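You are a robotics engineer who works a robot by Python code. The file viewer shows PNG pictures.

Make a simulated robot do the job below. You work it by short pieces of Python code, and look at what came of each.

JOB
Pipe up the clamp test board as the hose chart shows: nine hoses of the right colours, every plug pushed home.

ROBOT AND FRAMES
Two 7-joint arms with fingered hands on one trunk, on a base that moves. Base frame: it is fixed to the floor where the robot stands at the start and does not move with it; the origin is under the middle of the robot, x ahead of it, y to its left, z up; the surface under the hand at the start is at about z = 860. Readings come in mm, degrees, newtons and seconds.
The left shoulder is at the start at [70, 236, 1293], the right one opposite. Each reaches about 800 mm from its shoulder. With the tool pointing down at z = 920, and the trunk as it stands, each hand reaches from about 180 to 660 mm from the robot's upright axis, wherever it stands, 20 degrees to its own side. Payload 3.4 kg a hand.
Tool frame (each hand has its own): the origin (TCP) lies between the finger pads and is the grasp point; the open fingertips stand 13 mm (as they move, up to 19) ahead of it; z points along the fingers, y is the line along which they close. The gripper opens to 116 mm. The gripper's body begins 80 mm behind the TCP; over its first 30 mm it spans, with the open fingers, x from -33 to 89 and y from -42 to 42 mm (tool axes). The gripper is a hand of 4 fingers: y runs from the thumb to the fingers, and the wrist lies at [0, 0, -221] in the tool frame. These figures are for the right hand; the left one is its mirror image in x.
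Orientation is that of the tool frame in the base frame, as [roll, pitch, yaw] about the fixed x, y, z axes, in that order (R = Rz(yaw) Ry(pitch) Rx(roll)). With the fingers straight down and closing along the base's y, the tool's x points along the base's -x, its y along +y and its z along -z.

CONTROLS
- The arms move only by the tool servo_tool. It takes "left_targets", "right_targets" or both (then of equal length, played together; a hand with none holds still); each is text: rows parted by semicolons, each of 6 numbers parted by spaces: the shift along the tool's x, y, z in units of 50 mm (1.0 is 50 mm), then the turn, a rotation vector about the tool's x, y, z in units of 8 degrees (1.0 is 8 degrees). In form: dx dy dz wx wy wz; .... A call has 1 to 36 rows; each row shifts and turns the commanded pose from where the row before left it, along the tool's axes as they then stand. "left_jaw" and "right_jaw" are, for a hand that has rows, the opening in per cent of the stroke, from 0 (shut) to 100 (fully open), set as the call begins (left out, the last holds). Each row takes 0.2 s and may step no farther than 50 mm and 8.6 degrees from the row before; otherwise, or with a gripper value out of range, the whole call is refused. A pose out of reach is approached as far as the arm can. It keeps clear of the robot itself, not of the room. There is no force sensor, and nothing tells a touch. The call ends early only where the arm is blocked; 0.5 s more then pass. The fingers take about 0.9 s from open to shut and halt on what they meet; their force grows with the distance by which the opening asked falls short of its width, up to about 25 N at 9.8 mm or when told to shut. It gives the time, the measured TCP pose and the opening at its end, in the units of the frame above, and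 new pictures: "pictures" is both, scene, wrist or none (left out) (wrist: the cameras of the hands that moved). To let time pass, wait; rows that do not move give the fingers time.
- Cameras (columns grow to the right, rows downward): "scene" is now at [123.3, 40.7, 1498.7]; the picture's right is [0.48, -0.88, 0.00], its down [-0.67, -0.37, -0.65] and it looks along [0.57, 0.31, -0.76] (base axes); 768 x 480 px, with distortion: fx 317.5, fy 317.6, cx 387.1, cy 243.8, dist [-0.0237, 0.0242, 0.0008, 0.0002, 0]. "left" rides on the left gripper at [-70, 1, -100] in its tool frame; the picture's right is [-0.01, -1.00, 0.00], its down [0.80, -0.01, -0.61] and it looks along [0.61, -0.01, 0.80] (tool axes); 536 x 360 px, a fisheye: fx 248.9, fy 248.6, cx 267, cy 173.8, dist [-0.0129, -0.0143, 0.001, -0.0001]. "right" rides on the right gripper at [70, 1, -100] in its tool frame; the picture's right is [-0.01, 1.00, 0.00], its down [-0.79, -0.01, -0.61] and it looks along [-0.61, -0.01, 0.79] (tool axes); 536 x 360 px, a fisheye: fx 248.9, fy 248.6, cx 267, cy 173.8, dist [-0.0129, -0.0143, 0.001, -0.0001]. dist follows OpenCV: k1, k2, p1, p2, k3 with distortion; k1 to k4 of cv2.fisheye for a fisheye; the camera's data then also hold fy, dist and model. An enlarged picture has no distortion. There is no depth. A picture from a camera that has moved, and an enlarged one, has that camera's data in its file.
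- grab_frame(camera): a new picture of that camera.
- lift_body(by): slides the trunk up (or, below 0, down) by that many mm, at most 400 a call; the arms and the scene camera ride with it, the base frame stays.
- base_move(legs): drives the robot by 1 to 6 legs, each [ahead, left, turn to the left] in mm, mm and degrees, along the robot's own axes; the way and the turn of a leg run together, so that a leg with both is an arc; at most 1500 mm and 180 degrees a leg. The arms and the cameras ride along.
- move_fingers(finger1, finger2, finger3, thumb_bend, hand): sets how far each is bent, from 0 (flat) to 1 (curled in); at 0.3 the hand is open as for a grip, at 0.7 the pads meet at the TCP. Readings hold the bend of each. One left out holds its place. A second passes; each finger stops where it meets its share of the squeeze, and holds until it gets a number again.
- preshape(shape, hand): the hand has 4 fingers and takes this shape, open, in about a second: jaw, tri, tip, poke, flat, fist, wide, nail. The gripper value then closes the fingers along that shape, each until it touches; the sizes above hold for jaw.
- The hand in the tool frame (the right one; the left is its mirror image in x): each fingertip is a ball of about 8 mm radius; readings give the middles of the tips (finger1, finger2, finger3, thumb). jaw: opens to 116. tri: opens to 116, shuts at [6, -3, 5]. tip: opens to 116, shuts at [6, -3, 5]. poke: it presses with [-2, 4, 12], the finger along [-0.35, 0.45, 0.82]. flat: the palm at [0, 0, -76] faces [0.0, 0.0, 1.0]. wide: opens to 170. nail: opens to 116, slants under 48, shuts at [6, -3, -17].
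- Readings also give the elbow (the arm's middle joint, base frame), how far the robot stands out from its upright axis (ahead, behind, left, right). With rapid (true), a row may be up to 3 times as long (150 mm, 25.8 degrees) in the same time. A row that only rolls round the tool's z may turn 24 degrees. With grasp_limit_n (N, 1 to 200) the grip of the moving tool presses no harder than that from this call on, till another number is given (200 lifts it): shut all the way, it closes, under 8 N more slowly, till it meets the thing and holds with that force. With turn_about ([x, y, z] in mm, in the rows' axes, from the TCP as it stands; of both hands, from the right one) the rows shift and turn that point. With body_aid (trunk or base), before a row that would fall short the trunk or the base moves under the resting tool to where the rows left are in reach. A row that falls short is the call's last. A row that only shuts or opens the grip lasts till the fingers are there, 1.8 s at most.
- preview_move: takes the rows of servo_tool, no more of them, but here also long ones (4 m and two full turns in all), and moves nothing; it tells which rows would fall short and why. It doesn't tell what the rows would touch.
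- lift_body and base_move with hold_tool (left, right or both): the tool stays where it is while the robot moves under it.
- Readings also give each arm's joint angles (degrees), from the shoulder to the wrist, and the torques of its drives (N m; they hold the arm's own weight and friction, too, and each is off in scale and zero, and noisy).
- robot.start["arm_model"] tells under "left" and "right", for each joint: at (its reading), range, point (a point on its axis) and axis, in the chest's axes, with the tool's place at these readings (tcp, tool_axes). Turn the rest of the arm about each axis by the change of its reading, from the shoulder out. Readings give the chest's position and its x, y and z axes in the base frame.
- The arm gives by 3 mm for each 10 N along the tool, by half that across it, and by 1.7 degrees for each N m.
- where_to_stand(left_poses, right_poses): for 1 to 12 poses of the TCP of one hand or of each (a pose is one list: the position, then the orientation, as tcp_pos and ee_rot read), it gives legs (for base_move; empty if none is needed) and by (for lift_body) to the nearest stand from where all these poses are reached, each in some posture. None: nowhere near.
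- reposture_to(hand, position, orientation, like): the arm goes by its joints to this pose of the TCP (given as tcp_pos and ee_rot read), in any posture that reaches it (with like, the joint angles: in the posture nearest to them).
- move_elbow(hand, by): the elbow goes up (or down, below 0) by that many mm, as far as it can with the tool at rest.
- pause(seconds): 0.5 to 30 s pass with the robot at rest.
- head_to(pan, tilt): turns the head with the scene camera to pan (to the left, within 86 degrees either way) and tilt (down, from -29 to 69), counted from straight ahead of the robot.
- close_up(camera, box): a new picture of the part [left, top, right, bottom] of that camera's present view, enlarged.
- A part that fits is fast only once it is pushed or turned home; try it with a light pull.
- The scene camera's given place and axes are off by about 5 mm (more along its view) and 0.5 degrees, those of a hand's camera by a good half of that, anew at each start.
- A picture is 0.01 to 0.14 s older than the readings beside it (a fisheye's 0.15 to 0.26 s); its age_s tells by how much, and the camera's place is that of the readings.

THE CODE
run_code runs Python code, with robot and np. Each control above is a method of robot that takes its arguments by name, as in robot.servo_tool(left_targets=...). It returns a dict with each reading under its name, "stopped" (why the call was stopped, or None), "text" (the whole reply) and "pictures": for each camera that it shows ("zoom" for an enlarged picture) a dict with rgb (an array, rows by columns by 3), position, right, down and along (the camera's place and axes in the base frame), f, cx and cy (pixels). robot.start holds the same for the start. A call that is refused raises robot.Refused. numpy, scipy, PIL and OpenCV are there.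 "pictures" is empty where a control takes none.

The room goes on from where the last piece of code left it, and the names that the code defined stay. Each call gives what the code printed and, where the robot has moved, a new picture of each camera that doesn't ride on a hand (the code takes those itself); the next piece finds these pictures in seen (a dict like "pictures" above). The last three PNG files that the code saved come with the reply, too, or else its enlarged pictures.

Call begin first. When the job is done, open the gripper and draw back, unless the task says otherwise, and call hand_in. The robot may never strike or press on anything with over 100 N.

Request:
begin()

```text
The code runs in /workdir/runs/start0.
clock: 0.0
left_tcp_pos: [349.2, 449.4, 1129.9]
left_ee_rot: [-180.0, -0.1, 180.0]
left_width: 115.9
left_shape: jaw
left_bend: [0.3, 0.3, 0.3, 0.3]
left_fingertips: [[-18.7, 65.7, 4.9], [20.0, 66.0, 5.2], [19.2, -65.4, 5.2], [-18.6, -65.8, 4.9]]
left_joint angles: [25.8, 114.8, -28.7, 116.4, -70.2, 79.8, -76.8]
left_joint torques: [2.63, 8.09, 4.86, -1.76, -0.12, 0.03, -0.03]
left_elbow: [47.3, 489.6, 1398.3]
right_tcp_pos: [494.3, -16.3, 1214.0]
right_ee_rot: [-179.9, -0.1, -179.9]
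right_width: 116.0
right_shape: jaw
right_bend: [0.3, 0.3, 0.3, 0.3]
right_fingertips: [[18.5, 66.9, 4.9], [-18.5, 65.0, 4.3], [-19.1, -66.4, 5.2], [18.5, -66.3, 4.5]]
right_joint angles: [124.5, 10.0, -112.6, 74.1, -53.2, 86.3, 145.9]
right_joint torques: [9.86, 2.07, 4.54, -4.2, -0.07, 0.07, -0.15]
right_elbow: [304.9, -260.0, 1436.5]
trunk travel left (down, up): [-800.0, 140.0]
robot x, y, heading: [-0.8, 2.9, -0.0]
stands out: [544.0, 263.0, 560.0, 329.0]
chest position: [2.1, 3.3, 1293.6]
chest axes: [[1.0, 0.0, -0.0022], [0.0, 1.0, -0.0015], [0.0022, 0.0015, 1.0]]
head pan, tilt: [28.8, 49.4]
at 0 s; pictures: scene
```

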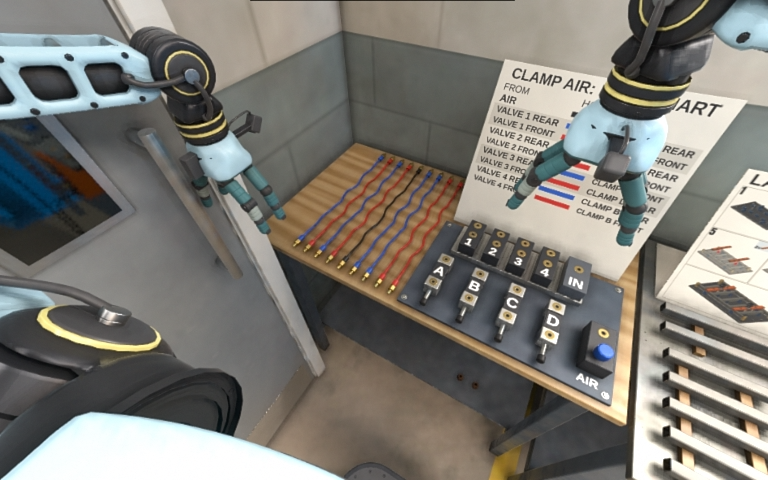

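```python
import json
s=robot.start
print({k:v for k,v in s.items() if k not in('pictures','text')})
p=s['pictures']['scene']
print({k:v for k,v in p.items() if k!='rgb'})
r=robot.close_up(camera='scene',box=[440,40,760,280])
print(r['text'])
r=robot.close_up(camera='scene',box=[380,200,650,420])
r=robot.close_up(camera='scene',box=[270,130,480,310])
```

```text
{'stopped': None, 'clock': 0.0, 'left_tcp_pos': [349.2, 449.4, 1129.9], 'left_ee_rot': [-180.0, -0.1, 180.0], 'left_width': 115.9, 'left_shape': 'jaw', 'left_bend': [0.3, 0.3, 0.3, 0.3], 'left_fingertips': [[-18.7, 65.7, 4.9], [20.0, 66.0, 5.2], [19.2, -65.4, 5.2], [-18.6, -65.8, 4.9]], 'left_joint angles': [25.8, 114.8, -28.7, 116.4, -70.2, 79.8, -76.8], 'left_joint torques': [2.63, 8.09, 4.86, -1.76, -0.12, 0.03, -0.03], 'left_elbow': [47.3, 489.6, 1398.3], 'right_tcp_pos': [494.3, -16.3, 1214.0], 'right_ee_rot': [-179.9, -0.1, -179.9], 'right_width': 116.0, 'right_shape': 'jaw', 'right_bend': [0.3, 0.3, 0.3, 0.3], 'right_fingertips': [[18.5, 66.9, 4.9], [-18.5, 65.0, 4.3], [-19.1, -66.4, 5.2], [18.5, -66.3, 4.5]], 'right_joint angles': [124.5, 10.0, -112.6, 74.1, -53.2, 86.3, 145.9], 'right_joint torques': [9.86, 2.07, 4.54, -4.2, -0.07, 0.07, -0.15], 'right_elbow': [304.9, -260.0, 1436.5], 'trunk travel left (down, up)': [-800.0, 140.0], 'robot x, y, heading': [-0.8, 2.9, -0.0], 'stands out': [544.0, 263.0, 560.0, 329.0], 'chest position': [2.1, 3.3, 1293.6], 'chest axes': [[1.0, 0.0, -0.0022], [0.0, 1.0, -0.0015], [0.0022, 0.0015, 1.0]], 'head pan, tilt': [28.8, 49.4], 'arm_model': {'left': {'at': [25.81, 114.78, -28.65, 116.42, -70.25, 79.75, -76.82], 'range': [[-66.0, 170.0], [-23.0, 147.0], [-147.0, 147.0], [2.0, 144.0], [-164.0, 164.0], [-115.0, 115.0], [-172.0, 172.0]], 'point': [[67.1, 167.2, 0.5], [67.1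, 234.1, 0.6], [52.1, 308.6, 31.6], [45.0, 488.0, 103.9], [145.9, 492.2, 96.5], [343.8, 446.0, 60.4], [344.0, 446.1, 5.4]], 'axis': [[0.0, -1.0, -0.0015], [0.8993, -0.0007, 0.4373], [0.1833, -0.9073, -0.3784], [-0.0828, 0.3693, -0.9256], [-0.9588, 0.2238, 0.175], [0.2278, 0.9737, 0.0029], [-0.0035, -0.0022, 1.0]], 'slides': [False, False, False, False, False, False, False], 'tcp': [344.6, 446.5, -161.0], 'tool_axes': [[-1.0, -0.0002, -0.0035], [-0.0002, 1.0, 0.0022], [0.0035, 0.0022, -1.0]]}, 'right': {'at': [124.53, 10.01, -112.6, 74.06, -53.17, 86.27, 145.9], 'range': [[-66.0, 170.0], [-23.0, 147.0], [-147.0, 147.0], [2.0, 144.0], [-164.0, 164.0], [-115.0, 115.0], [-172.0, 172.0]], 'point': [[67.1, -171.2, 0.0], [67.1, -238.1, -0.1], [133.6, -252.4, 45.8], [298.7, -259.8, 146.6], [372.6, -191.5, 157.8], [488.1, -20.9, 145.2], [488.3, -20.8, 90.2]], 'axis': [[0.0, -1.0, -0.0015], [0.5687, 0.0013, -0.8226], [0.81, -0.1747, 0.5597], [-0.47, 0.3772, 0.798], [0.5595, 0.8265, -0.0611], [-0.8281, 0.5605, -0.0016], [0.0035, 0.0023, -1.0]], 'slides': [False, False, False, False, False, False, False], 'tcp': [488.9, -20.4, -76.2], 'tool_axes': [[-1.0, -0.0001, -0.0035], [-0.0001, 1.0, 0.0023], [0.0035, 0.0023, -1.0]]}}}
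{'position': array([ 123.3,   40.7, 1498.7]), 'right': array([ 4.813e-01, -8.766e-01,  3.000e-04]), 'down': array([-0.6672, -0.3665, -0.6485]), 'along': array([ 0.5686,  0.3119, -0.7612]), 'f': 317.5, 'cx': 387.1, 'cy': 243.8, 'fy': 317.6, 'dist': array([-0.0237,  0.0242,  0.0008,  0.0002,  0.    ]), 'model': 'radial', 'age_s': 0.09}
1.99 times; it has an f, cx and cy of its own
at 0 s; pictures: 002_zoom.png, 003_zoom.png, 004_zoom.png
```

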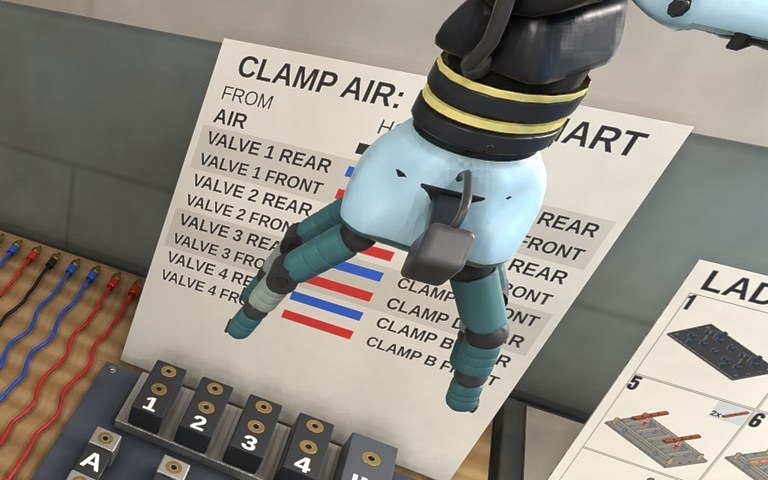

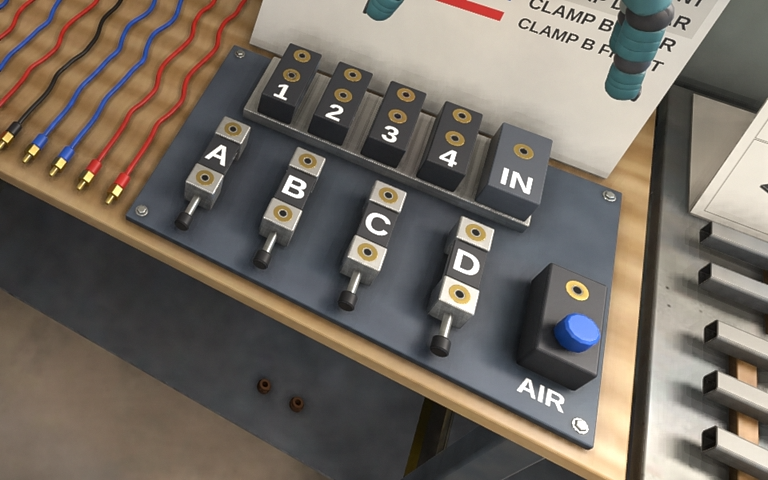

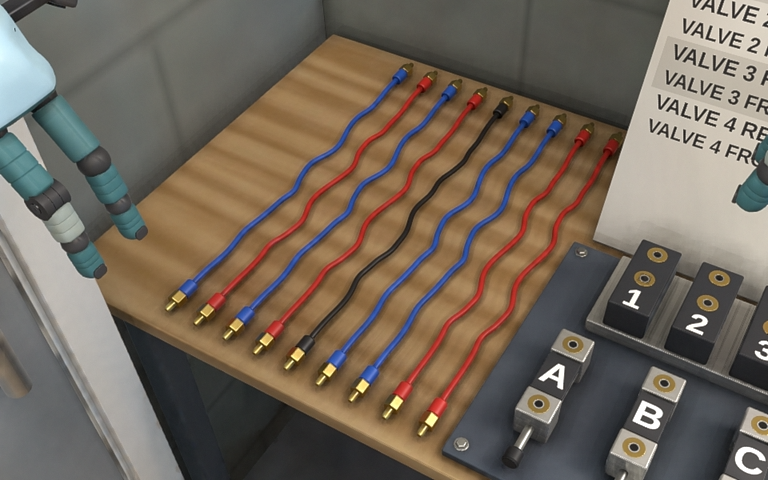

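```python
import numpy as np, cv2
from scipy.spatial.transform import Rotation as Ro
from PIL import Image
np.set_printoptions(precision=2,suppress=True,linewidth=160)
S={'last':robot.start}
def upd(r):
    if 'left_tcp_pos' in r or 'right_tcp_pos' in r:
        d=dict(S['last']); d.update(r); S['last']=d
    return r
def Rm(rpy): return Ro.from_euler('xyz',rpy,degrees=True).as_matrix()
def rpy(R): return Ro.from_matrix(R).as_euler('xyz',degrees=True)
def pose(h):
    r=S['last']; return np.array(r[h+'_tcp_pos'],float),Rm(r[h+'_ee_rot'])
def mkrows(p0,R0,p1,R1,step=40,astep=8,n=None):
    rv=Ro.from_matrix(R0.T@R1).as_rotvec()
    if n is None: n=int(max(1,np.ceil(np.linalg.norm(p1-p0)/step),np.ceil(np.degrees(np.linalg.norm(rv))/astep)))
    rows=[];R=R0.copy();dR=Ro.from_rotvec(rv/n).as_matrix()
    for i in range(n):
        d=R.T@(p1-p0)/n
        rows.append(list(d/50)+list(np.degrees(rv/n)/8)); R=R@dR
    return rows
def txt(rows): return '; '.join(' '.join('%.5f'%v for v in r) for r in rows)
p0,R0=pose('right')
rows=mkrows(p0,R0,np.array([400,-280,1214.]),R0)
r=upd(robot.servo_tool(right_targets=txt(rows)))
print(r['text'])
r=robot.close_up(camera='scene',box=[440,40,760,280])
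```

```text
clock: 3.1
left_tcp_pos: [348.9, 448.4, 1129.3]
left_ee_rot: [-179.9, -0.1, 180.0]
left_width: 115.9
left_shape: jaw
left_bend: [0.3, 0.3, 0.3, 0.3]
left_fingertips: [[-18.7, 65.7, 4.9], [20.0, 66.0, 5.2], [19.2, -65.4, 5.2], [-18.6, -65.8, 4.9]]
left_joint angles: [25.6, 114.6, -28.5, 116.1, -70.2, 80.0, -76.9]
left_joint torques: [3.07, 8.7, 4.76, -1.92, -0.1, -0.01, -0.04]
left_elbow: [48.5, 489.4, 1394.9]
right_tcp_pos: [397.6, -281.2, 1216.9]
right_ee_rot: [-179.8, -0.1, -179.9]
right_width: 116.0
right_shape: jaw
right_bend: [0.3, 0.3, 0.3, 0.3]
right_fingertips: [[18.5, 66.9, 4.9], [-18.5, 65.0, 4.3], [-19.1, -66.4, 5.2], [18.5, -66.3, 4.5]]
right_joint angles: [142.3, 65.4, -122.4, 114.8, -65.3, 96.7, 134.8]
right_joint torques: [6.46, -5.52, 5.27, -2.53, -0.08, 0.14, -0.14]
right_elbow: [164.8, -474.7, 1390.6]
right joints allow a turn about the tool's z of: [40.0, -310.0]
trunk travel left (down, up): [-800.0, 140.0]
robot x, y, heading: [-0.8, 2.9, -0.0]
stands out: [449.0, 263.0, 558.0, 547.0]
chest position: [1.6, 0.4, 1292.8]
chest axes: [[1.0, 0.0, -0.0017], [0.0, 1.0, -0.0004], [0.0017, 0.0004, 1.0]]
head pan, tilt: [28.8, 49.4]
at 3 s; pictures: scene, 006_zoom.png
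```

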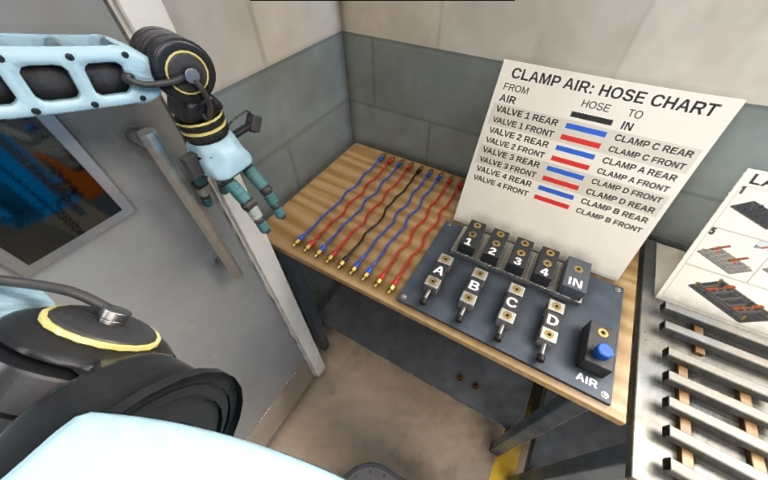

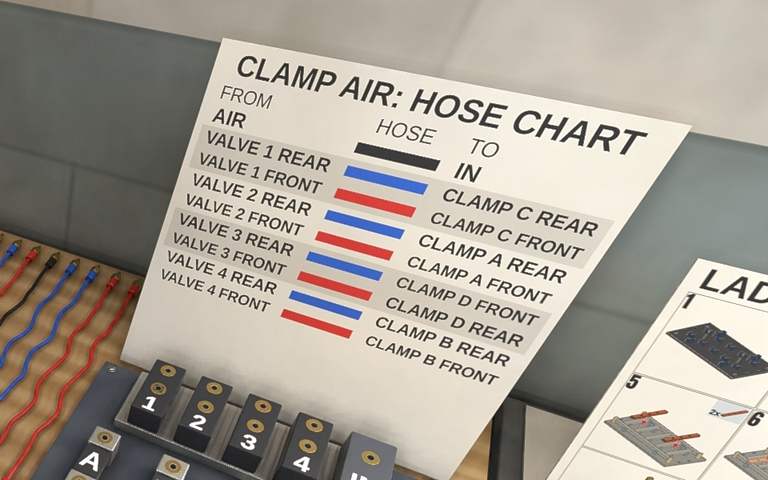

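```python
def camK(c):
    return np.array([[c['f'],0,c['cx']],[0,c.get('fy',c['f']),c['cy']],[0,0,1.]])
def camR(c): return np.array([c['right'],c['down'],c['along']],float).T
def ray(c,uv):
    uv=np.array(uv,float).reshape(-1,1,2);K=camK(c)
    m=c.get('model');d=c.get('dist')
    if d is None or m is None: n=cv2.undistortPoints(uv,K,None)
    elif m=='fisheye': n=cv2.fisheye.undistortPoints(uv,K,np.array(d,float))
    else: n=cv2.undistortPoints(uv,K,np.array(d,float))
    n=n.reshape(-1,2);v=np.c_[n,np.ones(len(n))]@camR(c).T
    return v/np.linalg.norm(v,axis=1)[:,None]
def onz(c,uv,z):
    v=ray(c,uv);p=np.array(c['position'],float)
    return p+v*((z-p[2])/v[:,2])[:,None]
def proj(c,P):
    P=np.array(P,float).reshape(-1,3);X=(P-c['position'])@camR(c);K=camK(c)
    m=c.get('model');d=c.get('dist')
    if d is None or m is None: return (X/X[:,2:]@K.T)[:,:2]
    if m=='fisheye': return cv2.fisheye.projectPoints(X.reshape(-1,1,3),np.zeros(3),np.zeros(3),K,np.array(d,float))[0].reshape(-1,2)
    return cv2.projectPoints(X,np.zeros(3),np.zeros(3),K,np.array(d,float))[0].reshape(-1,2)
def tri(obs):
    A=np.zeros((3,3));b=np.zeros(3);L=[]
    for c,uv in obs:
        v=ray(c,uv)[0];M=np.eye(3)-np.outer(v,v);A+=M;b+=M@c['position'];L.append((M,c['position']))
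    x=np.linalg.solve(A,b)
    return x,[float(np.linalg.norm(M@(x-p))) for M,p in L]
c=seen['scene']
print(onz(c,[[296,245],[389,293],[381,156],[461,181],[270,243],[357,143],[624,423],[400,297],[447,222],[621,289],[606,398]],860))
print(onz(c,[[474,226],[471,234],[441,260],[433,279],[603,333],[579,266]],900))
r=robot.close_up(camera='scene',box=[470,90,700,240])
r=robot.close_up(camera='scene',box=[290,215,418,295]);z1=r['pictures']['zoom']
r=robot.close_up(camera='scene',box=[420,210,548,290]);z2=r['pictures']['zoom']
print({k:v for k,v in z2.items() if k!='rgb'})
```

```text
[[ 480.77  510.59  860.  ]
 [ 469.83  225.07  860.  ]
 [ 941.03  513.02  860.  ]
 [ 944.24  221.79  860.  ]
 [ 452.91  575.94  860.  ]
 [ 970.35  630.01  860.  ]
 [ 435.26 -271.32  860.  ]
 [ 472.63  197.62  860.  ]
 [ 751.68  192.81  860.  ]
 [ 743.51 -251.39  860.  ]
 [ 464.8  -240.46  860.  ]]
[[ 732.62  115.97  900.  ]
 [ 701.82  113.55  900.  ]
 [ 587.41  148.59  900.  ]
 [ 528.31  143.63  900.  ]
 [ 572.57 -207.68  900.  ]
 [ 727.14 -142.93  900.  ]]
{'position': array([ 122.5,   39.1, 1498.3]), 'right': array([ 0.48, -0.88, -0.  ]), 'down': array([-0.67, -0.37, -0.65]), 'along': array([ 0.57,  0.31, -0.76]), 'f': 1894.5, 'cx': -196.6, 'cy': 203.1, 'age_s': 0.088}
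at 3 s; pictures: 008_zoom.png, 009_zoom.png, 010_zoom.png
```

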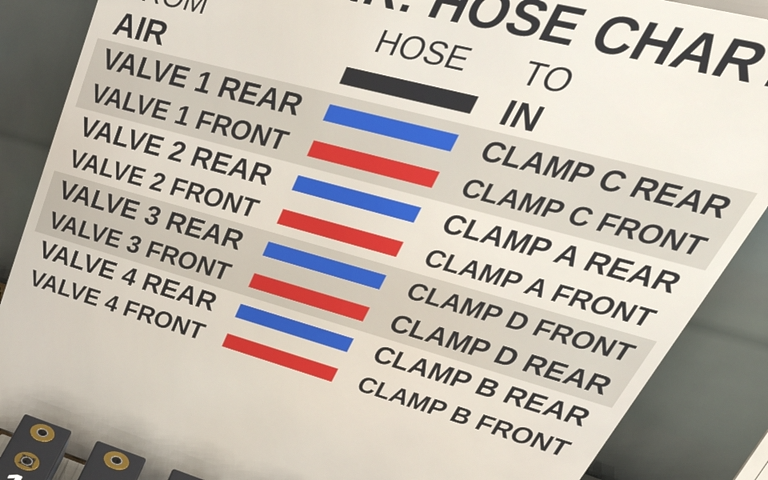

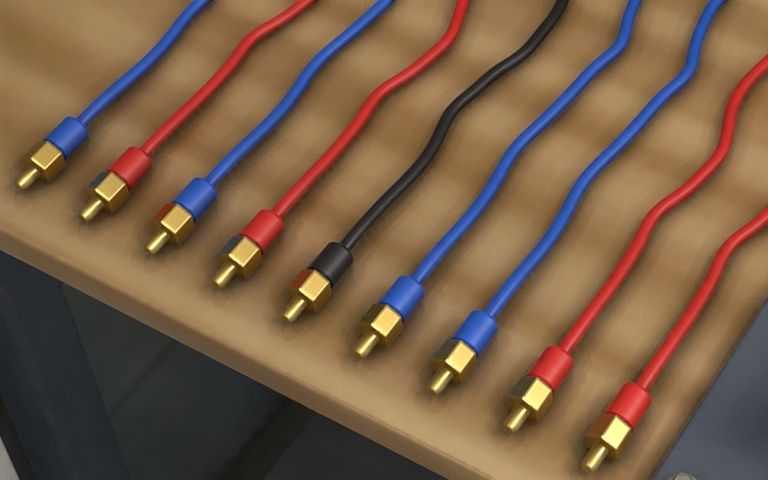

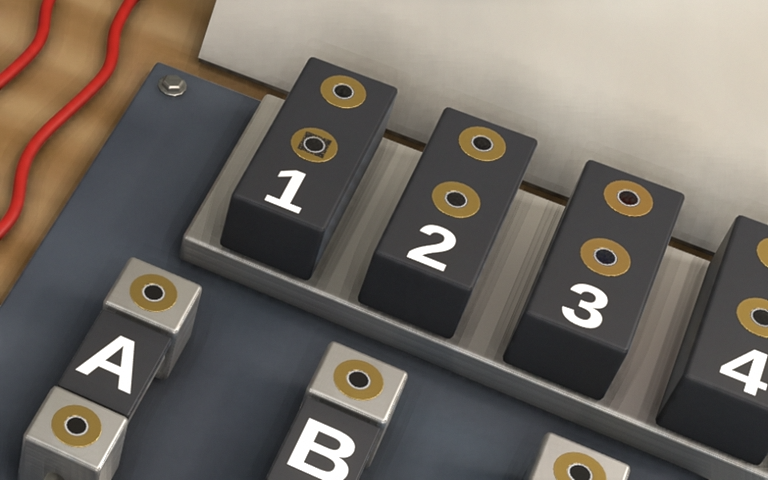

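```python
import time
def save(name,img): Image.fromarray(np.asarray(img).astype(np.uint8)).save(name+'.png')
ims=[];ims2=[]
for sh in ['tri','tip','nail']:
    r=upd(robot.preshape(shape=sh,hand='left'))
    print(sh,r['left_width'],r['left_bend'],r['left_fingertips'])
    for j in [30,12,0]:
        r=upd(robot.servo_tool(left_targets='0 0 0 0 0 0;0 0 0 0 0 0',left_jaw=j))
        print(j,r['left_width'],r['left_bend'],r['left_fingertips'])
        if j==12:
            ims.append(robot.grab_frame(camera='left')['pictures']['left']['rgb'])
            ims2.append(robot.close_up(camera='scene',box=[160,110,320,260])['pictures']['zoom']['rgb'])
save('a',np.hstack(ims));save('b',np.hstack(ims2))
```

```text
tri 115.9 [0.3, 0.3, 0.3, 0.3] [[-18.7, 65.7, 4.9], [20.0, 66.0, 5.2], [19.2, -65.4, 5.2], [-18.6, -65.8, 4.9]]
30 33.8 [0.58, 0.58, 0.58, 0.59] [[-20.2, 26.5, 4.8], [18.9, 25.8, 5.1], [19.2, -24.7, 4.2], [-20.0, -24.3, 5.1]]
12 13.1 [0.65, 0.65, 0.65, 0.65] [[-19.2, 14.4, 4.8], [19.1, 15.2, 5.2], [19.1, -14.7, 4.3], [-19.6, -15.7, 4.8]]
0 0.0 [0.71, 0.72, 0.71, 0.71] [[-18.6, 6.1, 4.2], [19.0, 3.9, 5.0], [19.0, -5.1, 4.0], [-18.9, -3.5, 3.0]]
tip 115.4 [0.33, 0.33, 0.33, 0.3] [[-18.1, 62.2, 5.7], [19.5, 61.8, 5.8], [18.8, -60.7, 6.4], [-18.7, -62.7, 6.2]]
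30 34.3 [0.58, 0.58, 0.58, 0.58] [[-19.2, 25.3, 4.7], [18.6, 25.2, 5.0], [18.9, -24.9, 4.3], [-19.8, -25.9, 4.8]]
12 13.7 [0.66, 0.66, 0.66, 0.65] [[-18.3, 13.9, 3.7], [18.8, 13.1, 4.5], [19.0, -13.7, 4.0], [-19.1, -14.6, 3.4]]
0 0.0 [0.71, 0.72, 0.72, 0.7] [[-19.0, 6.0, 4.1], [19.7, 4.9, 3.7], [19.3, -4.9, 3.8], [-19.1, -4.0, 4.2]]
nail 114.8 [0.33, 0.33, 0.33, 0.31] [[-19.8, 60.6, 7.7], [18.2, 60.9, 6.3], [18.5, -62.7, 6.4], [-19.1, -64.1, 5.2]]
30 34.5 [0.62, 0.62, 0.62, 0.48] [[-19.0, 25.2, -17.0], [19.2, 24.4, -16.5], [19.1, -23.8, -17.3], [-19.2, -24.3, -17.0]]
12 13.7 [0.71, 0.71, 0.71, 0.48] [[-19.6, 14.8, -18.3], [18.8, 13.7, -18.6], [18.7, -13.9, -18.0], [-19.4, -15.2, -17.3]]
0 0.0 [0.77, 0.77, 0.77, 0.56] [[-18.9, 4.5, -18.2], [18.7, 4.6, -17.9], [19.1, -3.7, -18.3], [-18.5, -3.9, -18.7]]
at 21 s; pictures: scene, a.png
```

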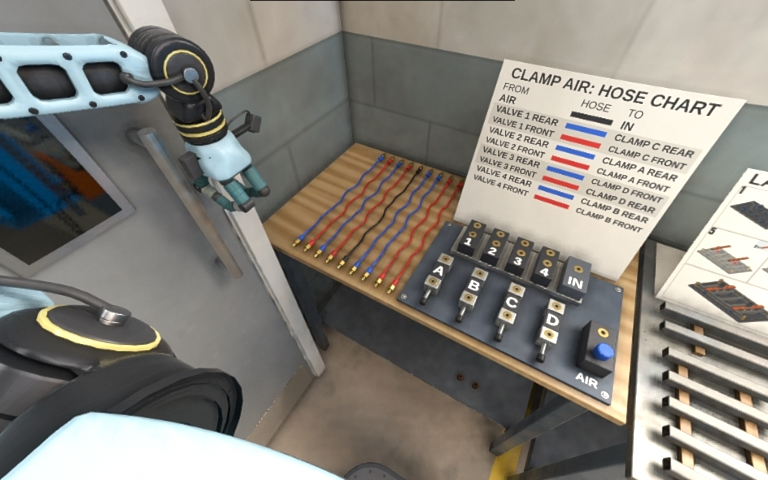

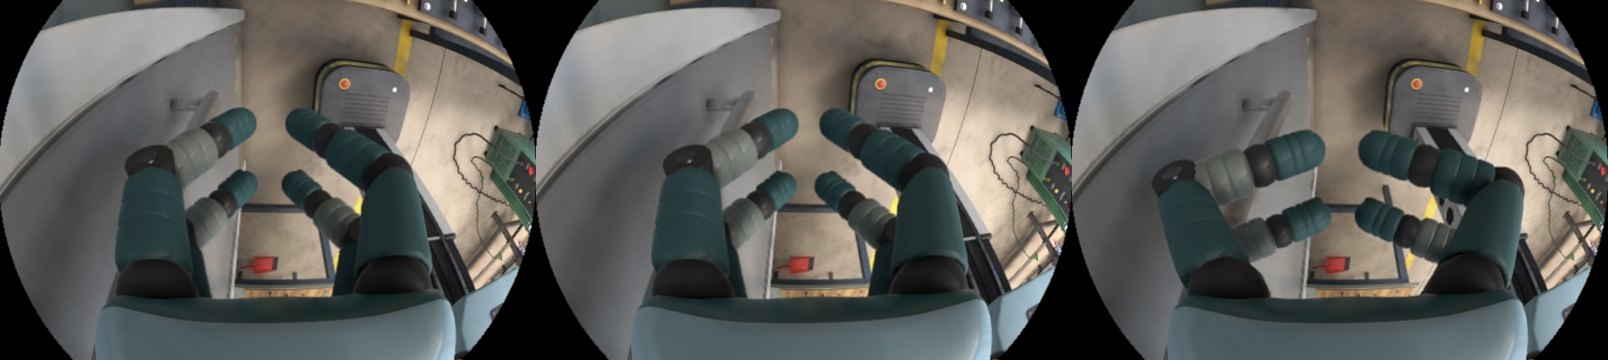

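```python
def servo(h,rows,**kw):
    out=None
    for i in range(0,len(rows),36):
        out=upd(robot.servo_tool(**{h+'_targets':txt(rows[i:i+36])},**kw))
        if out['stopped']: print('STOPPED',out['stopped']); break
    return out
def aerr(R0,R1): return np.degrees(np.linalg.norm(Ro.from_matrix(R0.T@R1).as_rotvec()))
def goto(h,p,R=None,step=40,astep=8,jaw=None,fix=0,tol=0.6,quiet=False,**kw):
    p0,R0=pose(h); p=np.array(p,float)
    if R is None: R=R0
    if jaw is not None: kw[h+'_jaw']=jaw
    r=servo(h,mkrows(p0,R0,p,R,step,astep),**kw)
    for k in range(fix):
        p0,R0=pose(h)
        if r['stopped'] or (np.linalg.norm(p0-p)<tol and aerr(R0,R)<0.4): break
        r=servo(h,mkrows(p0,R0,p,R,step,astep))
    p0,R0=pose(h)
    if not quiet: print(h,'at',p0,'err',p0-p,'ang %.2f'%aerr(R0,R),'q',np.round(r[h+'_joint angles']))
    return r
def grab(cam):
    r=robot.grab_frame(camera=cam); c=r['pictures'][cam]
    if cam!='scene': c['tp'],c['tR']=pose(cam)
    c['cam']=cam
    return c
def zoom(cam,box):
    r=robot.close_up(camera=cam,box=[float(b) for b in box]); c=r['pictures']['zoom']
    if cam!='scene': c['tp'],c['tR']=pose(cam)
    c['cam']=cam
    return c
DOWN=Rm([180,0,180])
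upd(robot.preshape(shape='jaw',hand='left'))
goto('right',[540,-30,1080],DOWN)
c=grab('right');print({k:v for k,v in c.items() if k!='rgb'})
z=zoom('right',[130,60,400,240]);print({k:v for k,v in z.items() if k!='rgb'},z['rgb'].shape)
save('a',cv2.resize(c['rgb'],None,fx=2,fy=2,interpolation=cv2.INTER_CUBIC));save('b',z['rgb'])
```

```text
right at [ 540.   -28.1 1081.5] err [0.  1.9 1.5] ang 0.25 q [ 108.    8. -117.   68.  -63.   76.  142.]
{'position': array([ 471.4,  -30.2, 1181.9]), 'right': array([ 0.01,  1.  , -0.  ]), 'down': array([ 0.8 , -0.01,  0.6 ]), 'along': array([ 0.6 , -0.01, -0.8 ]), 'f': 248.9, 'cx': 267.0, 'cy': 173.8, 'fy': 248.6, 'dist': array([-0.01, -0.01,  0.  , -0.  ]), 'model': 'fisheye', 'age_s': 0.218, 'tp': array([ 540. ,  -28.1, 1081.5]), 'tR': array([[-1., -0., -0.],
       [-0.,  1., -0.],
       [ 0., -0., -1.]]), 'cam': 'right'}
{'position': array([ 471.4,  -30.2, 1181.9]), 'right': array([ 0.01,  1.  , -0.  ]), 'down': array([ 0.8 , -0.01,  0.6 ]), 'along': array([ 0.6 , -0.01, -0.8 ]), 'f': 402.2, 'cx': 273.0, 'cy': 319.5, 'age_s': 0.218, 'tp': array([ 540. ,  -28.1, 1081.5]), 'tR': array([[-1., -0., -0.],
       [-0.,  1., -0.],
       [ 0., -0., -1.]]), 'cam': 'right'} (536, 536, 3)
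at 24 s; pictures: scene, a.png, b.png
```

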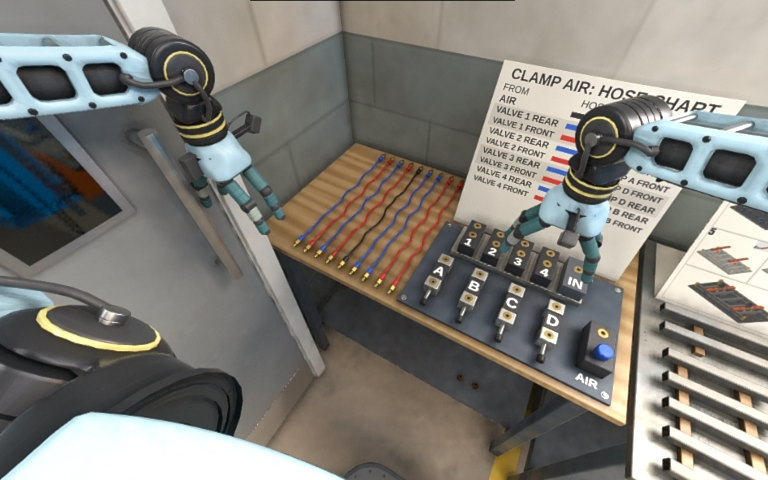

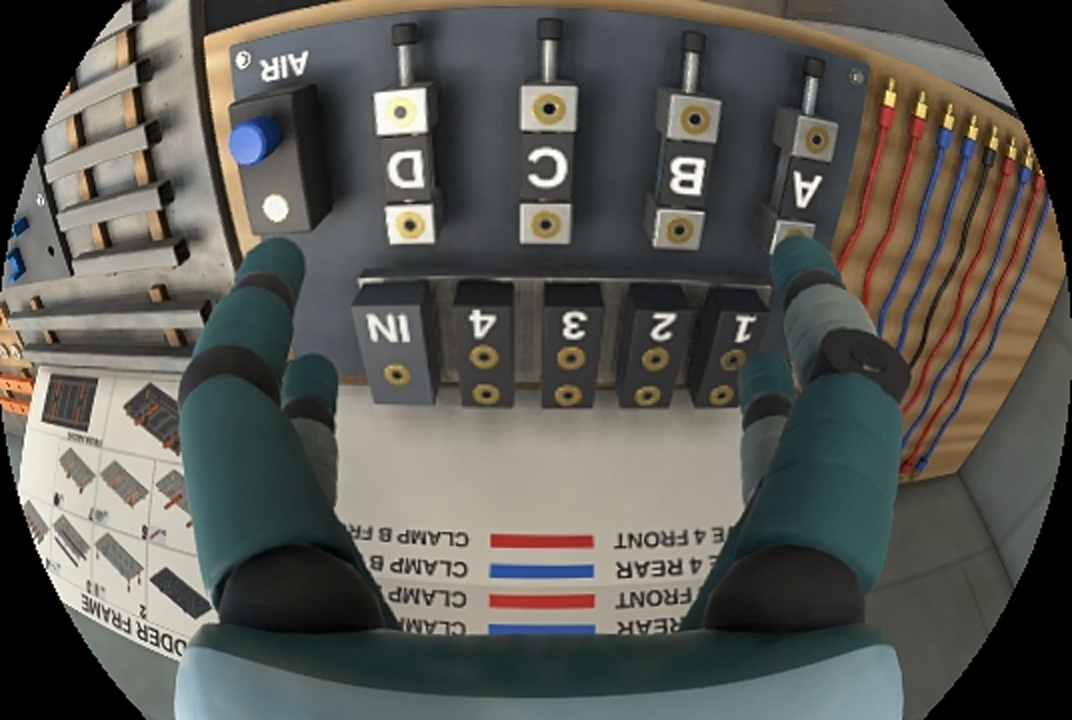

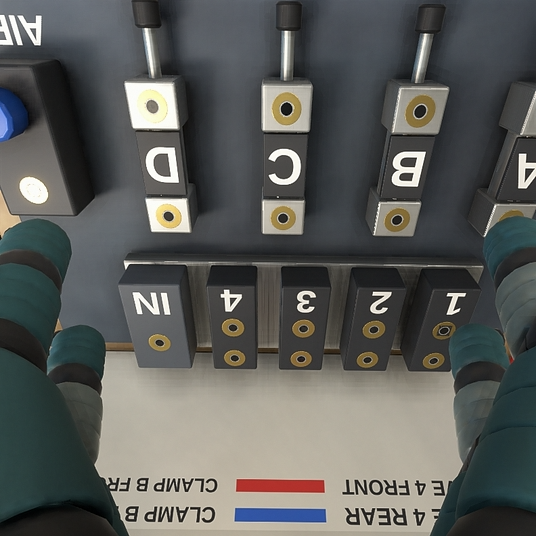

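```python
sc={'V1R':(343,91),'V1F':(314,145),'V2R':(482,143),'V2F':(456,199),'V3R':(628,198),'V3F':(605,256),'BR':(358,380)}
rc={'V1R':(433,360),'V1F':(443,331),'V2R':(367,360),'V2F':(377,329),'V3R':(301,358),'V3F':(303,329),'V4R':(234,358),'V4F':(232,328),'IN':(159,342),'BR':(397,217),'BF':(420,110),'CR':(282,218),'CF':(286,108),'DR':(167,216),'DF':(152,106),'AIR':(33,190)}
for k in sc: print(k,*tri([(z2,sc[k]),(z,rc[k])]))
z0=z
goto('right',[600,-30,1010],DOWN)
c=grab('right');save('a',cv2.resize(c['rgb'],None,fx=2,fy=2,interpolation=cv2.INTER_CUBIC))
c1=c
```

```text
V1R [712.05 106.05 925.9 ] [0.9573156801438745, 0.9573156801436756]
V1F [679.92 107.13 924.23] [0.020853313919160826, 0.02085331391925317]
V2R [705.59  46.95 931.71] [0.5188696752714788, 0.5188696752714882]
V2F [665.39  47.78 938.84] [0.2906372315991656, 0.2906372315991071]
V3R [688.25 -10.24 947.44] [0.46010270910619666, 0.4601027091062885]
V3F [664.18  -9.61 939.49] [0.5760581279016854, 0.5760581279015011]
BR [585.79  55.33 911.64] [0.7050596405097301, 0.705059640509758]
right at [ 602.3  -28.4 1007.4] err [ 2.3  1.6 -2.6] ang 0.51 q [  91.   -6. -118.   31.  -64.   77.  124.]
at 25 s; pictures: scene, a.png
```

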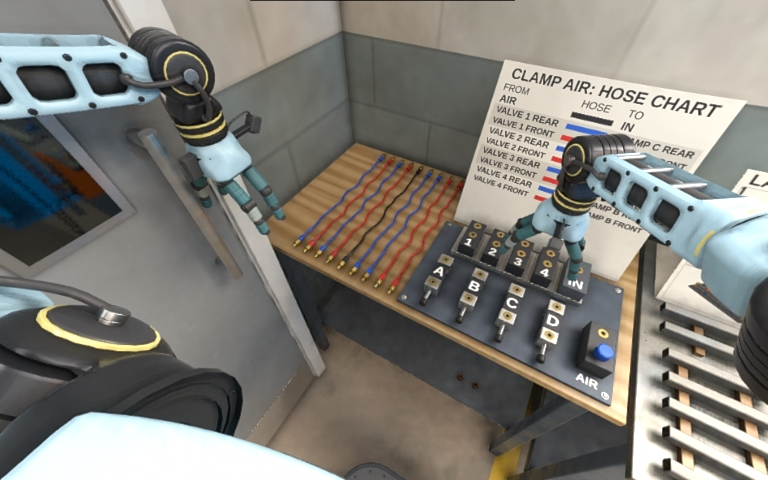

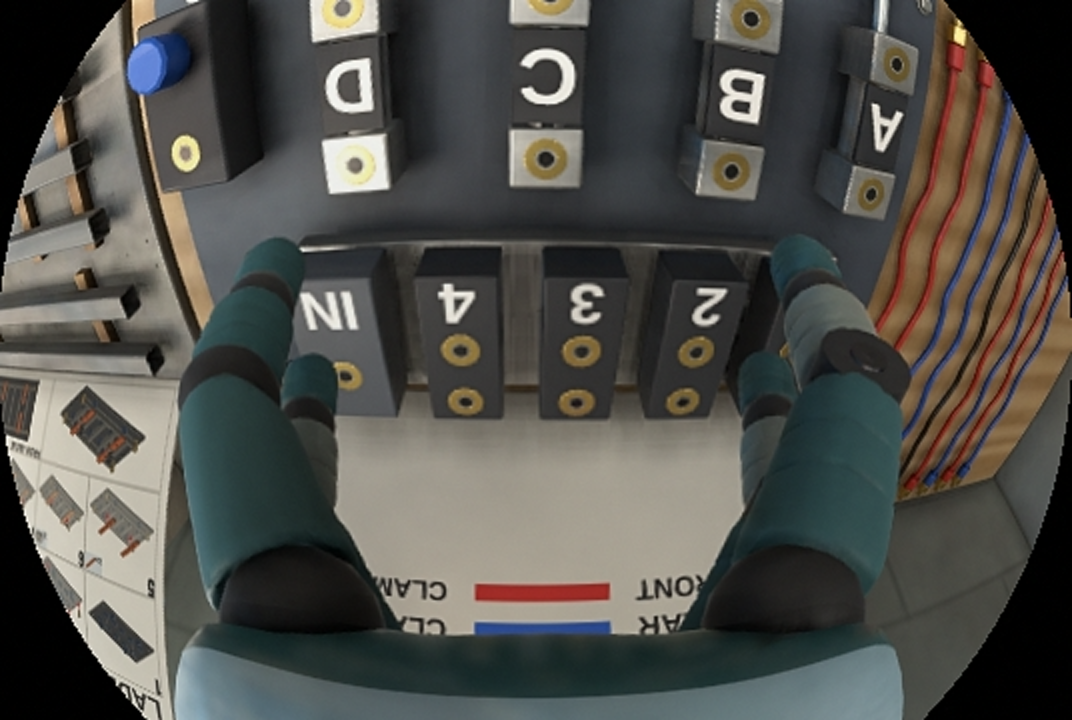

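```python
goto('right',[420,-250,1150],DOWN)
r=upd(robot.head_to(pan=0,tilt=69));a=r['pictures']['scene'];save('a',a['rgb'])
r=upd(robot.head_to(pan=70,tilt=40));b=r['pictures']['scene'];save('b',b['rgb'])
r=upd(robot.head_to(pan=-60,tilt=45));c=r['pictures']['scene'];save('c',c['rgb'])
r=upd(robot.head_to(pan=10,tilt=45))
print(r['text'])
```

```text
right at [ 416.7 -251.6 1148.9] err [-3.3 -1.6 -1.1] ang 0.36 q [ 133.   61. -124.  116.  -71.   85.  139.]
clock: 35.3
left_tcp_pos: [348.5, 448.8, 1130.8]
left_ee_rot: [-179.9, -0.1, 180.0]
left_width: 115.1
left_shape: jaw
left_bend: [0.3, 0.3, 0.3, 0.31]
left_fingertips: [[-19.2, 65.9, 5.0], [18.7, 66.0, 4.4], [18.4, -66.9, 5.1], [-18.9, -66.4, 3.6]]
left_joint angles: [25.9, 114.9, -29.0, 116.5, -70.2, 79.6, -76.9]
left_joint torques: [2.69, 8.14, 5.0, -1.88, -0.12, 0.02, -0.04]
left_elbow: [50.2, 489.1, 1395.9]
right_tcp_pos: [416.4, -251.9, 1149.1]
right_ee_rot: [179.8, 0.0, -179.8]
right_width: 116.0
right_shape: jaw
right_bend: [0.3, 0.3, 0.3, 0.3]
right_fingertips: [[18.5, 66.9, 4.9], [-18.5, 65.0, 4.3], [-19.1, -66.4, 5.2], [18.5, -66.3, 4.5]]
right_joint angles: [132.6, 60.8, -124.4, 116.4, -70.8, 85.0, 138.7]
right_joint torques: [7.0, -4.69, 5.34, -2.25, -0.08, 0.05, -0.16]
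right_elbow: [193.9, -462.8, 1384.7]
trunk travel left (down, up): [-800.0, 140.0]
robot x, y, heading: [-0.8, 2.9, -0.0]
stands out: [467.0, 263.0, 558.0, 536.0]
chest position: [2.6, -0.5, 1295.5]
chest axes: [[1.0, 0.0, -0.0018], [0.0, 1.0, -0.0005], [0.0018, 0.0005, 1.0]]
head pan, tilt: [10.1, 45.1]
at 35 s; pictures: scene, a.png, b.png, c.png
```

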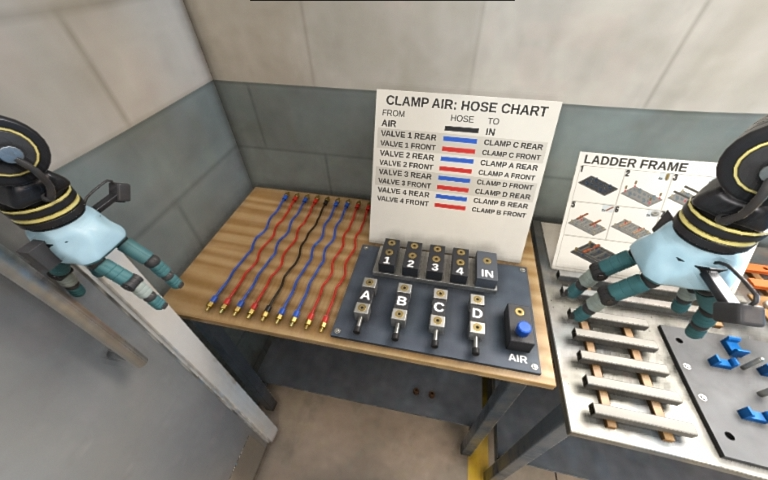

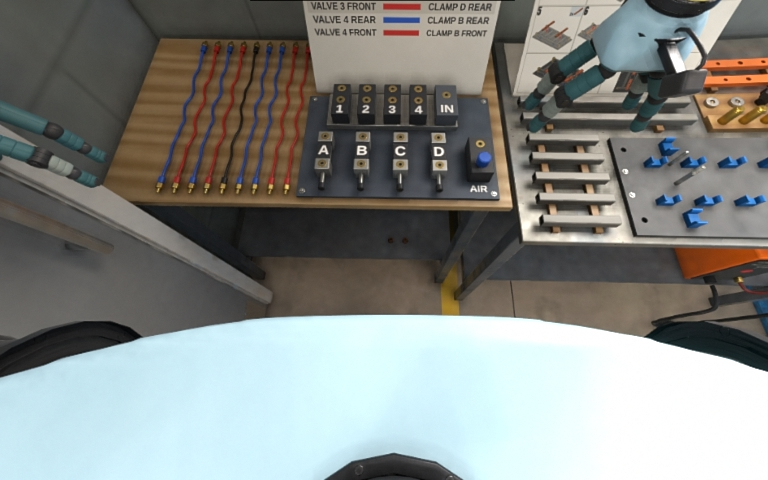

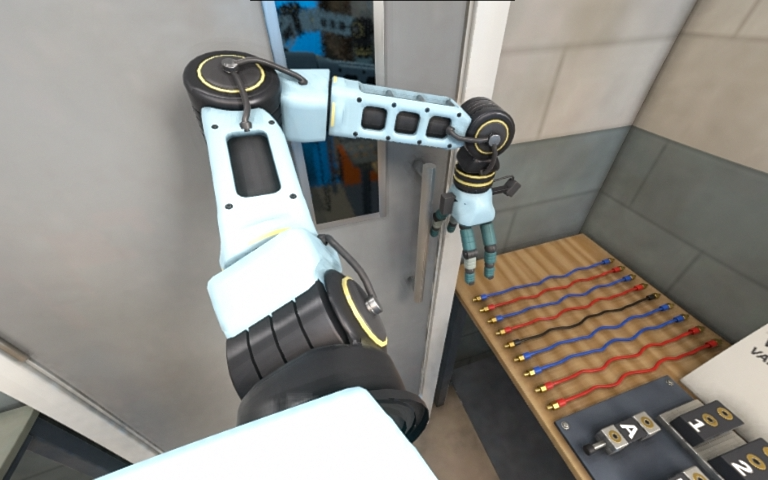

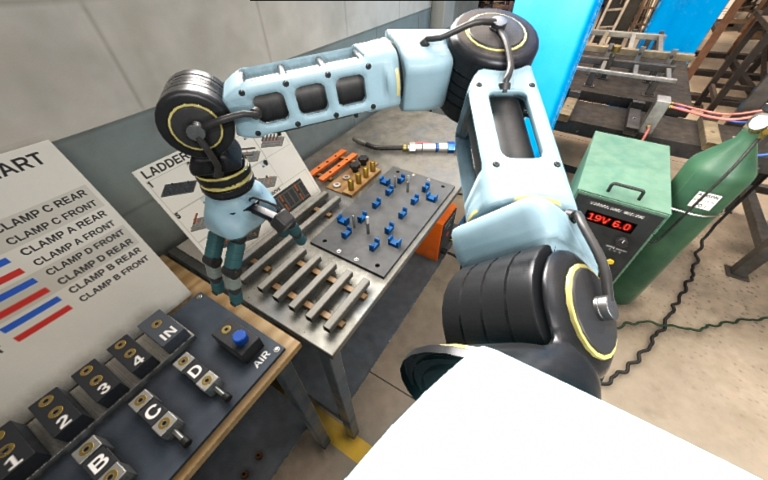

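```python
d=seen['scene']
print('doorframe foot',onz(a,[[270,303],[272,293]],0))
print('right bench corner',onz(a,[[522,243],[505,43]],860))
print('table corners',onz(a,[[512,210],[160,39],[130,203],[492,42]],860))
print('chart bottom',onz(d,[[369,243],[521,262]],860))
def ony(c,uv,y):
    v=ray(c,uv);p=np.array(c['position'],float)
    return p+v*((y-p[1])/v[:,1])[:,None]
def onx(c,uv,x):
    v=ray(c,uv);p=np.array(c['position'],float)
    return p+v*((x-p[0])/v[:,0])[:,None]
print('chart top',ony(d,[[376,89]],185),ony(d,[[562,102]],-215))
print('handle',ony(b,[[428,165],[418,300]],620), ony(b,[[428,165],[418,300]],580))
print(tri([(b,(428,165)),(robot.start['pictures']['scene'],(146,132))]))
c=grab('left');save('a',cv2.resize(c['rgb'],None,fx=2,fy=2,interpolation=cv2.INTER_CUBIC));cl0=c
```

```text
doorframe foot [[384.91 547.02   0.  ]
 [432.12 543.87   0.  ]]
right bench corner [[ 351.3  -281.28  860.  ]
 [ 949.37 -326.02  860.  ]]
table corners [[ 428.51 -271.19  860.  ]
 [ 959.75  634.93  860.  ]
 [ 444.46  568.1   860.  ]
 [ 953.28 -290.31  860.  ]]
chart bottom [[ 761.81  179.62  860.  ]
 [ 763.01 -243.59  860.  ]]
chart top [[ 933.63  185.   1224.42]] [[ 829.83 -215.   1259.85]]
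handle [[ 366.45  620.   1217.93]
 [ 372.62  620.    789.58]] [[ 345.3   580.   1239.98]
 [ 351.01  580.    843.54]]
(array([ 312.14,  518.52, 1272.  ]), [1.894875071634498, 1.8948750716344853])
at 35 s; pictures: a.png
```

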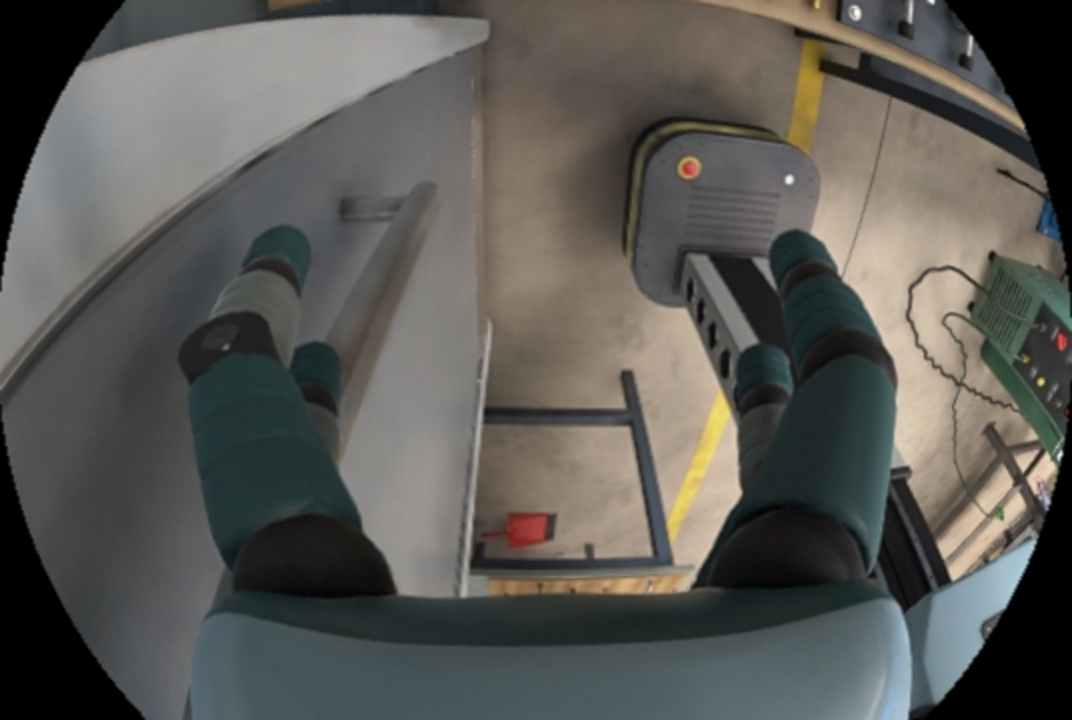

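```python
print('handle low',tri([(b,(418,301)),(cl0,(214,94))]))
print('bracket',tri([(b,(408,280)),(cl0,(172,104))]))
print('frame foot',tri([(a,(270,303)),(cl0,(245,21))]),onz(cl0,[[245,21],[244,10],[242,100],[238,200]],0))
print('base',onz(cl0,[[330,62],[400,70],[313,110],[335,152],[409,95]],200))
m=robot.start['arm_model']
for h in ['left','right']:
    P=np.array(m[h]['point']);print(np.linalg.norm(np.diff(P,axis=0),axis=1))
```

```text
handle low (array([316.2 , 515.05, 927.39]), [0.029742462148725186, 0.029742462148591206])
bracket (array([312.42, 567.64, 947.36]), [0.8085701207111876, 0.8085701207112923])
frame foot (array([381.16, 545.65,   8.45]), [2.7808567654984935, 2.780856765498389]) [[ 378.67  548.03    0.  ]
 [ 434.99  552.2     0.  ]
 [ -37.47  572.3     0.  ]
 [-749.16  634.46    0.  ]]
base [[ 221.24  181.01  200.  ]
 [ 228.24 -159.41  200.  ]
 [  -6.68  235.82  200.  ]
 [-229.1    98.92  200.  ]
 [ 112.2  -239.13  200.  ]]
[ 66.9   82.07 193.55 101.26 206.4   55.  ]
[ 66.9   82.06 193.58 101.25 206.41  55.  ]
at 35 s; pictures: none, as the robot has not moved
```

```python
print('bench leg',onz(a,[[459,298],[440,280]],0))
r=upd(robot.base_move(legs=[[0,-70,0]]));print(r['stopped'],r['robot x, y, heading'],r['left_tcp_pos'],r['left_elbow'])
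goto('left',[420,280,1150],DOWN)
r=upd(robot.base_move(legs=[[55,0,0]]));print(r['text'])
p0,R0=pose('right')
r=robot.preview_move(right_targets=txt(mkrows(p0,R0,np.array([600,0,1050.]),R0)));print(r)
```

```text
bench leg [[ 410.48 -336.17    0.  ]
 [ 496.98 -252.03    0.  ]]
None [-1.5, -67.8, -0.1] [348.6, 381.5, 1129.8] [47.0, 422.7, 1399.2]
left at [ 418.4  277.7 1149.5] err [-1.6 -2.3 -0.5] ang 0.41 q [-19. 119.  20. 112. -65.  79. -60.]
clock: 40.4
left_tcp_pos: [472.4, 278.3, 1150.2]
left_ee_rot: [179.7, 0.1, -179.9]
left_width: 115.1
left_shape: jaw
left_bend: [0.3, 0.3, 0.3, 0.31]
left_fingertips: [[-19.0, 66.4, 5.0], [18.7, 66.0, 4.4], [18.4, -66.9, 5.1], [-18.9, -66.4, 3.6]]
left_joint angles: [-18.8, 118.7, 20.0, 112.0, -65.2, 79.2, -60.5]
left_joint torques: [5.4, 6.94, 4.88, -2.58, -0.11, -0.06, -0.08]
left_elbow: [196.6, 401.7, 1416.4]
right_tcp_pos: [471.0, -321.3, 1150.0]
right_ee_rot: [-180.0, 0.3, 180.0]
right_width: 116.0
right_shape: jaw
right_bend: [0.3, 0.3, 0.3, 0.3]
right_fingertips: [[18.5, 66.9, 4.9], [-18.5, 65.0, 4.3], [-19.1, -66.4, 5.2], [18.5, -66.3, 4.5]]
right_joint angles: [132.9, 60.6, -124.3, 116.5, -70.8, 85.3, 139.0]
right_joint torques: [6.64, -4.91, 5.27, -2.56, 0.0, -0.03, -0.19]
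right_elbow: [249.1, -531.1, 1387.6]
trunk travel left (down, up): [-800.0, 140.0]
robot x, y, heading: [55.5, -73.6, -0.1]
stands out: [512.0, 263.0, 548.0, 536.0]
chest position: [57.0, -69.6, 1293.3]
chest axes: [[1.0, 0.0, -0.0009], [0.0, 1.0, -0.0002], [0.0009, 0.0002, 1.0]]
head pan, tilt: [10.1, 45.1]
{'stopped': None, 'text': 'every row is in reach\nright fingertips at the last pose, as now bent (base frame): [[582.0, 66.0, 1043.0], [620.0, 66.0, 1044.0], [620.0, -66.0, 1044.0], [582.0, -66.0, 1044.0]]', 'every row is in reach': '', 'right fingertips at the last pose, as now bent (base frame)': [[582.0, 66.0, 1043.0], [620.0, 66.0, 1044.0], [620.0, -66.0, 1044.0], [582.0, -66.0, 1044.0]], 'pictures': {}}
at 40 s; pictures: scene
```

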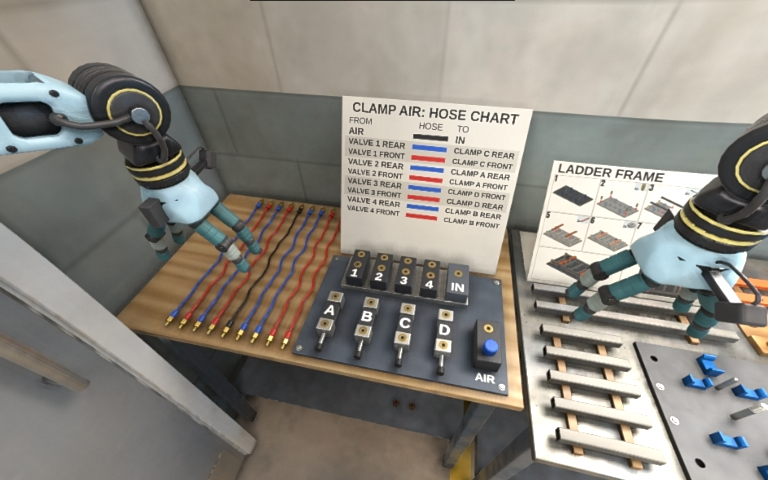

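```python
z=zoom('scene',[70,90,290,290]);save('a',z['rgb'])
z=zoom('scene',[548,170,768,360]);save('b',z['rgb'])
```

```text
at 40 s; pictures: a.png, b.png
```

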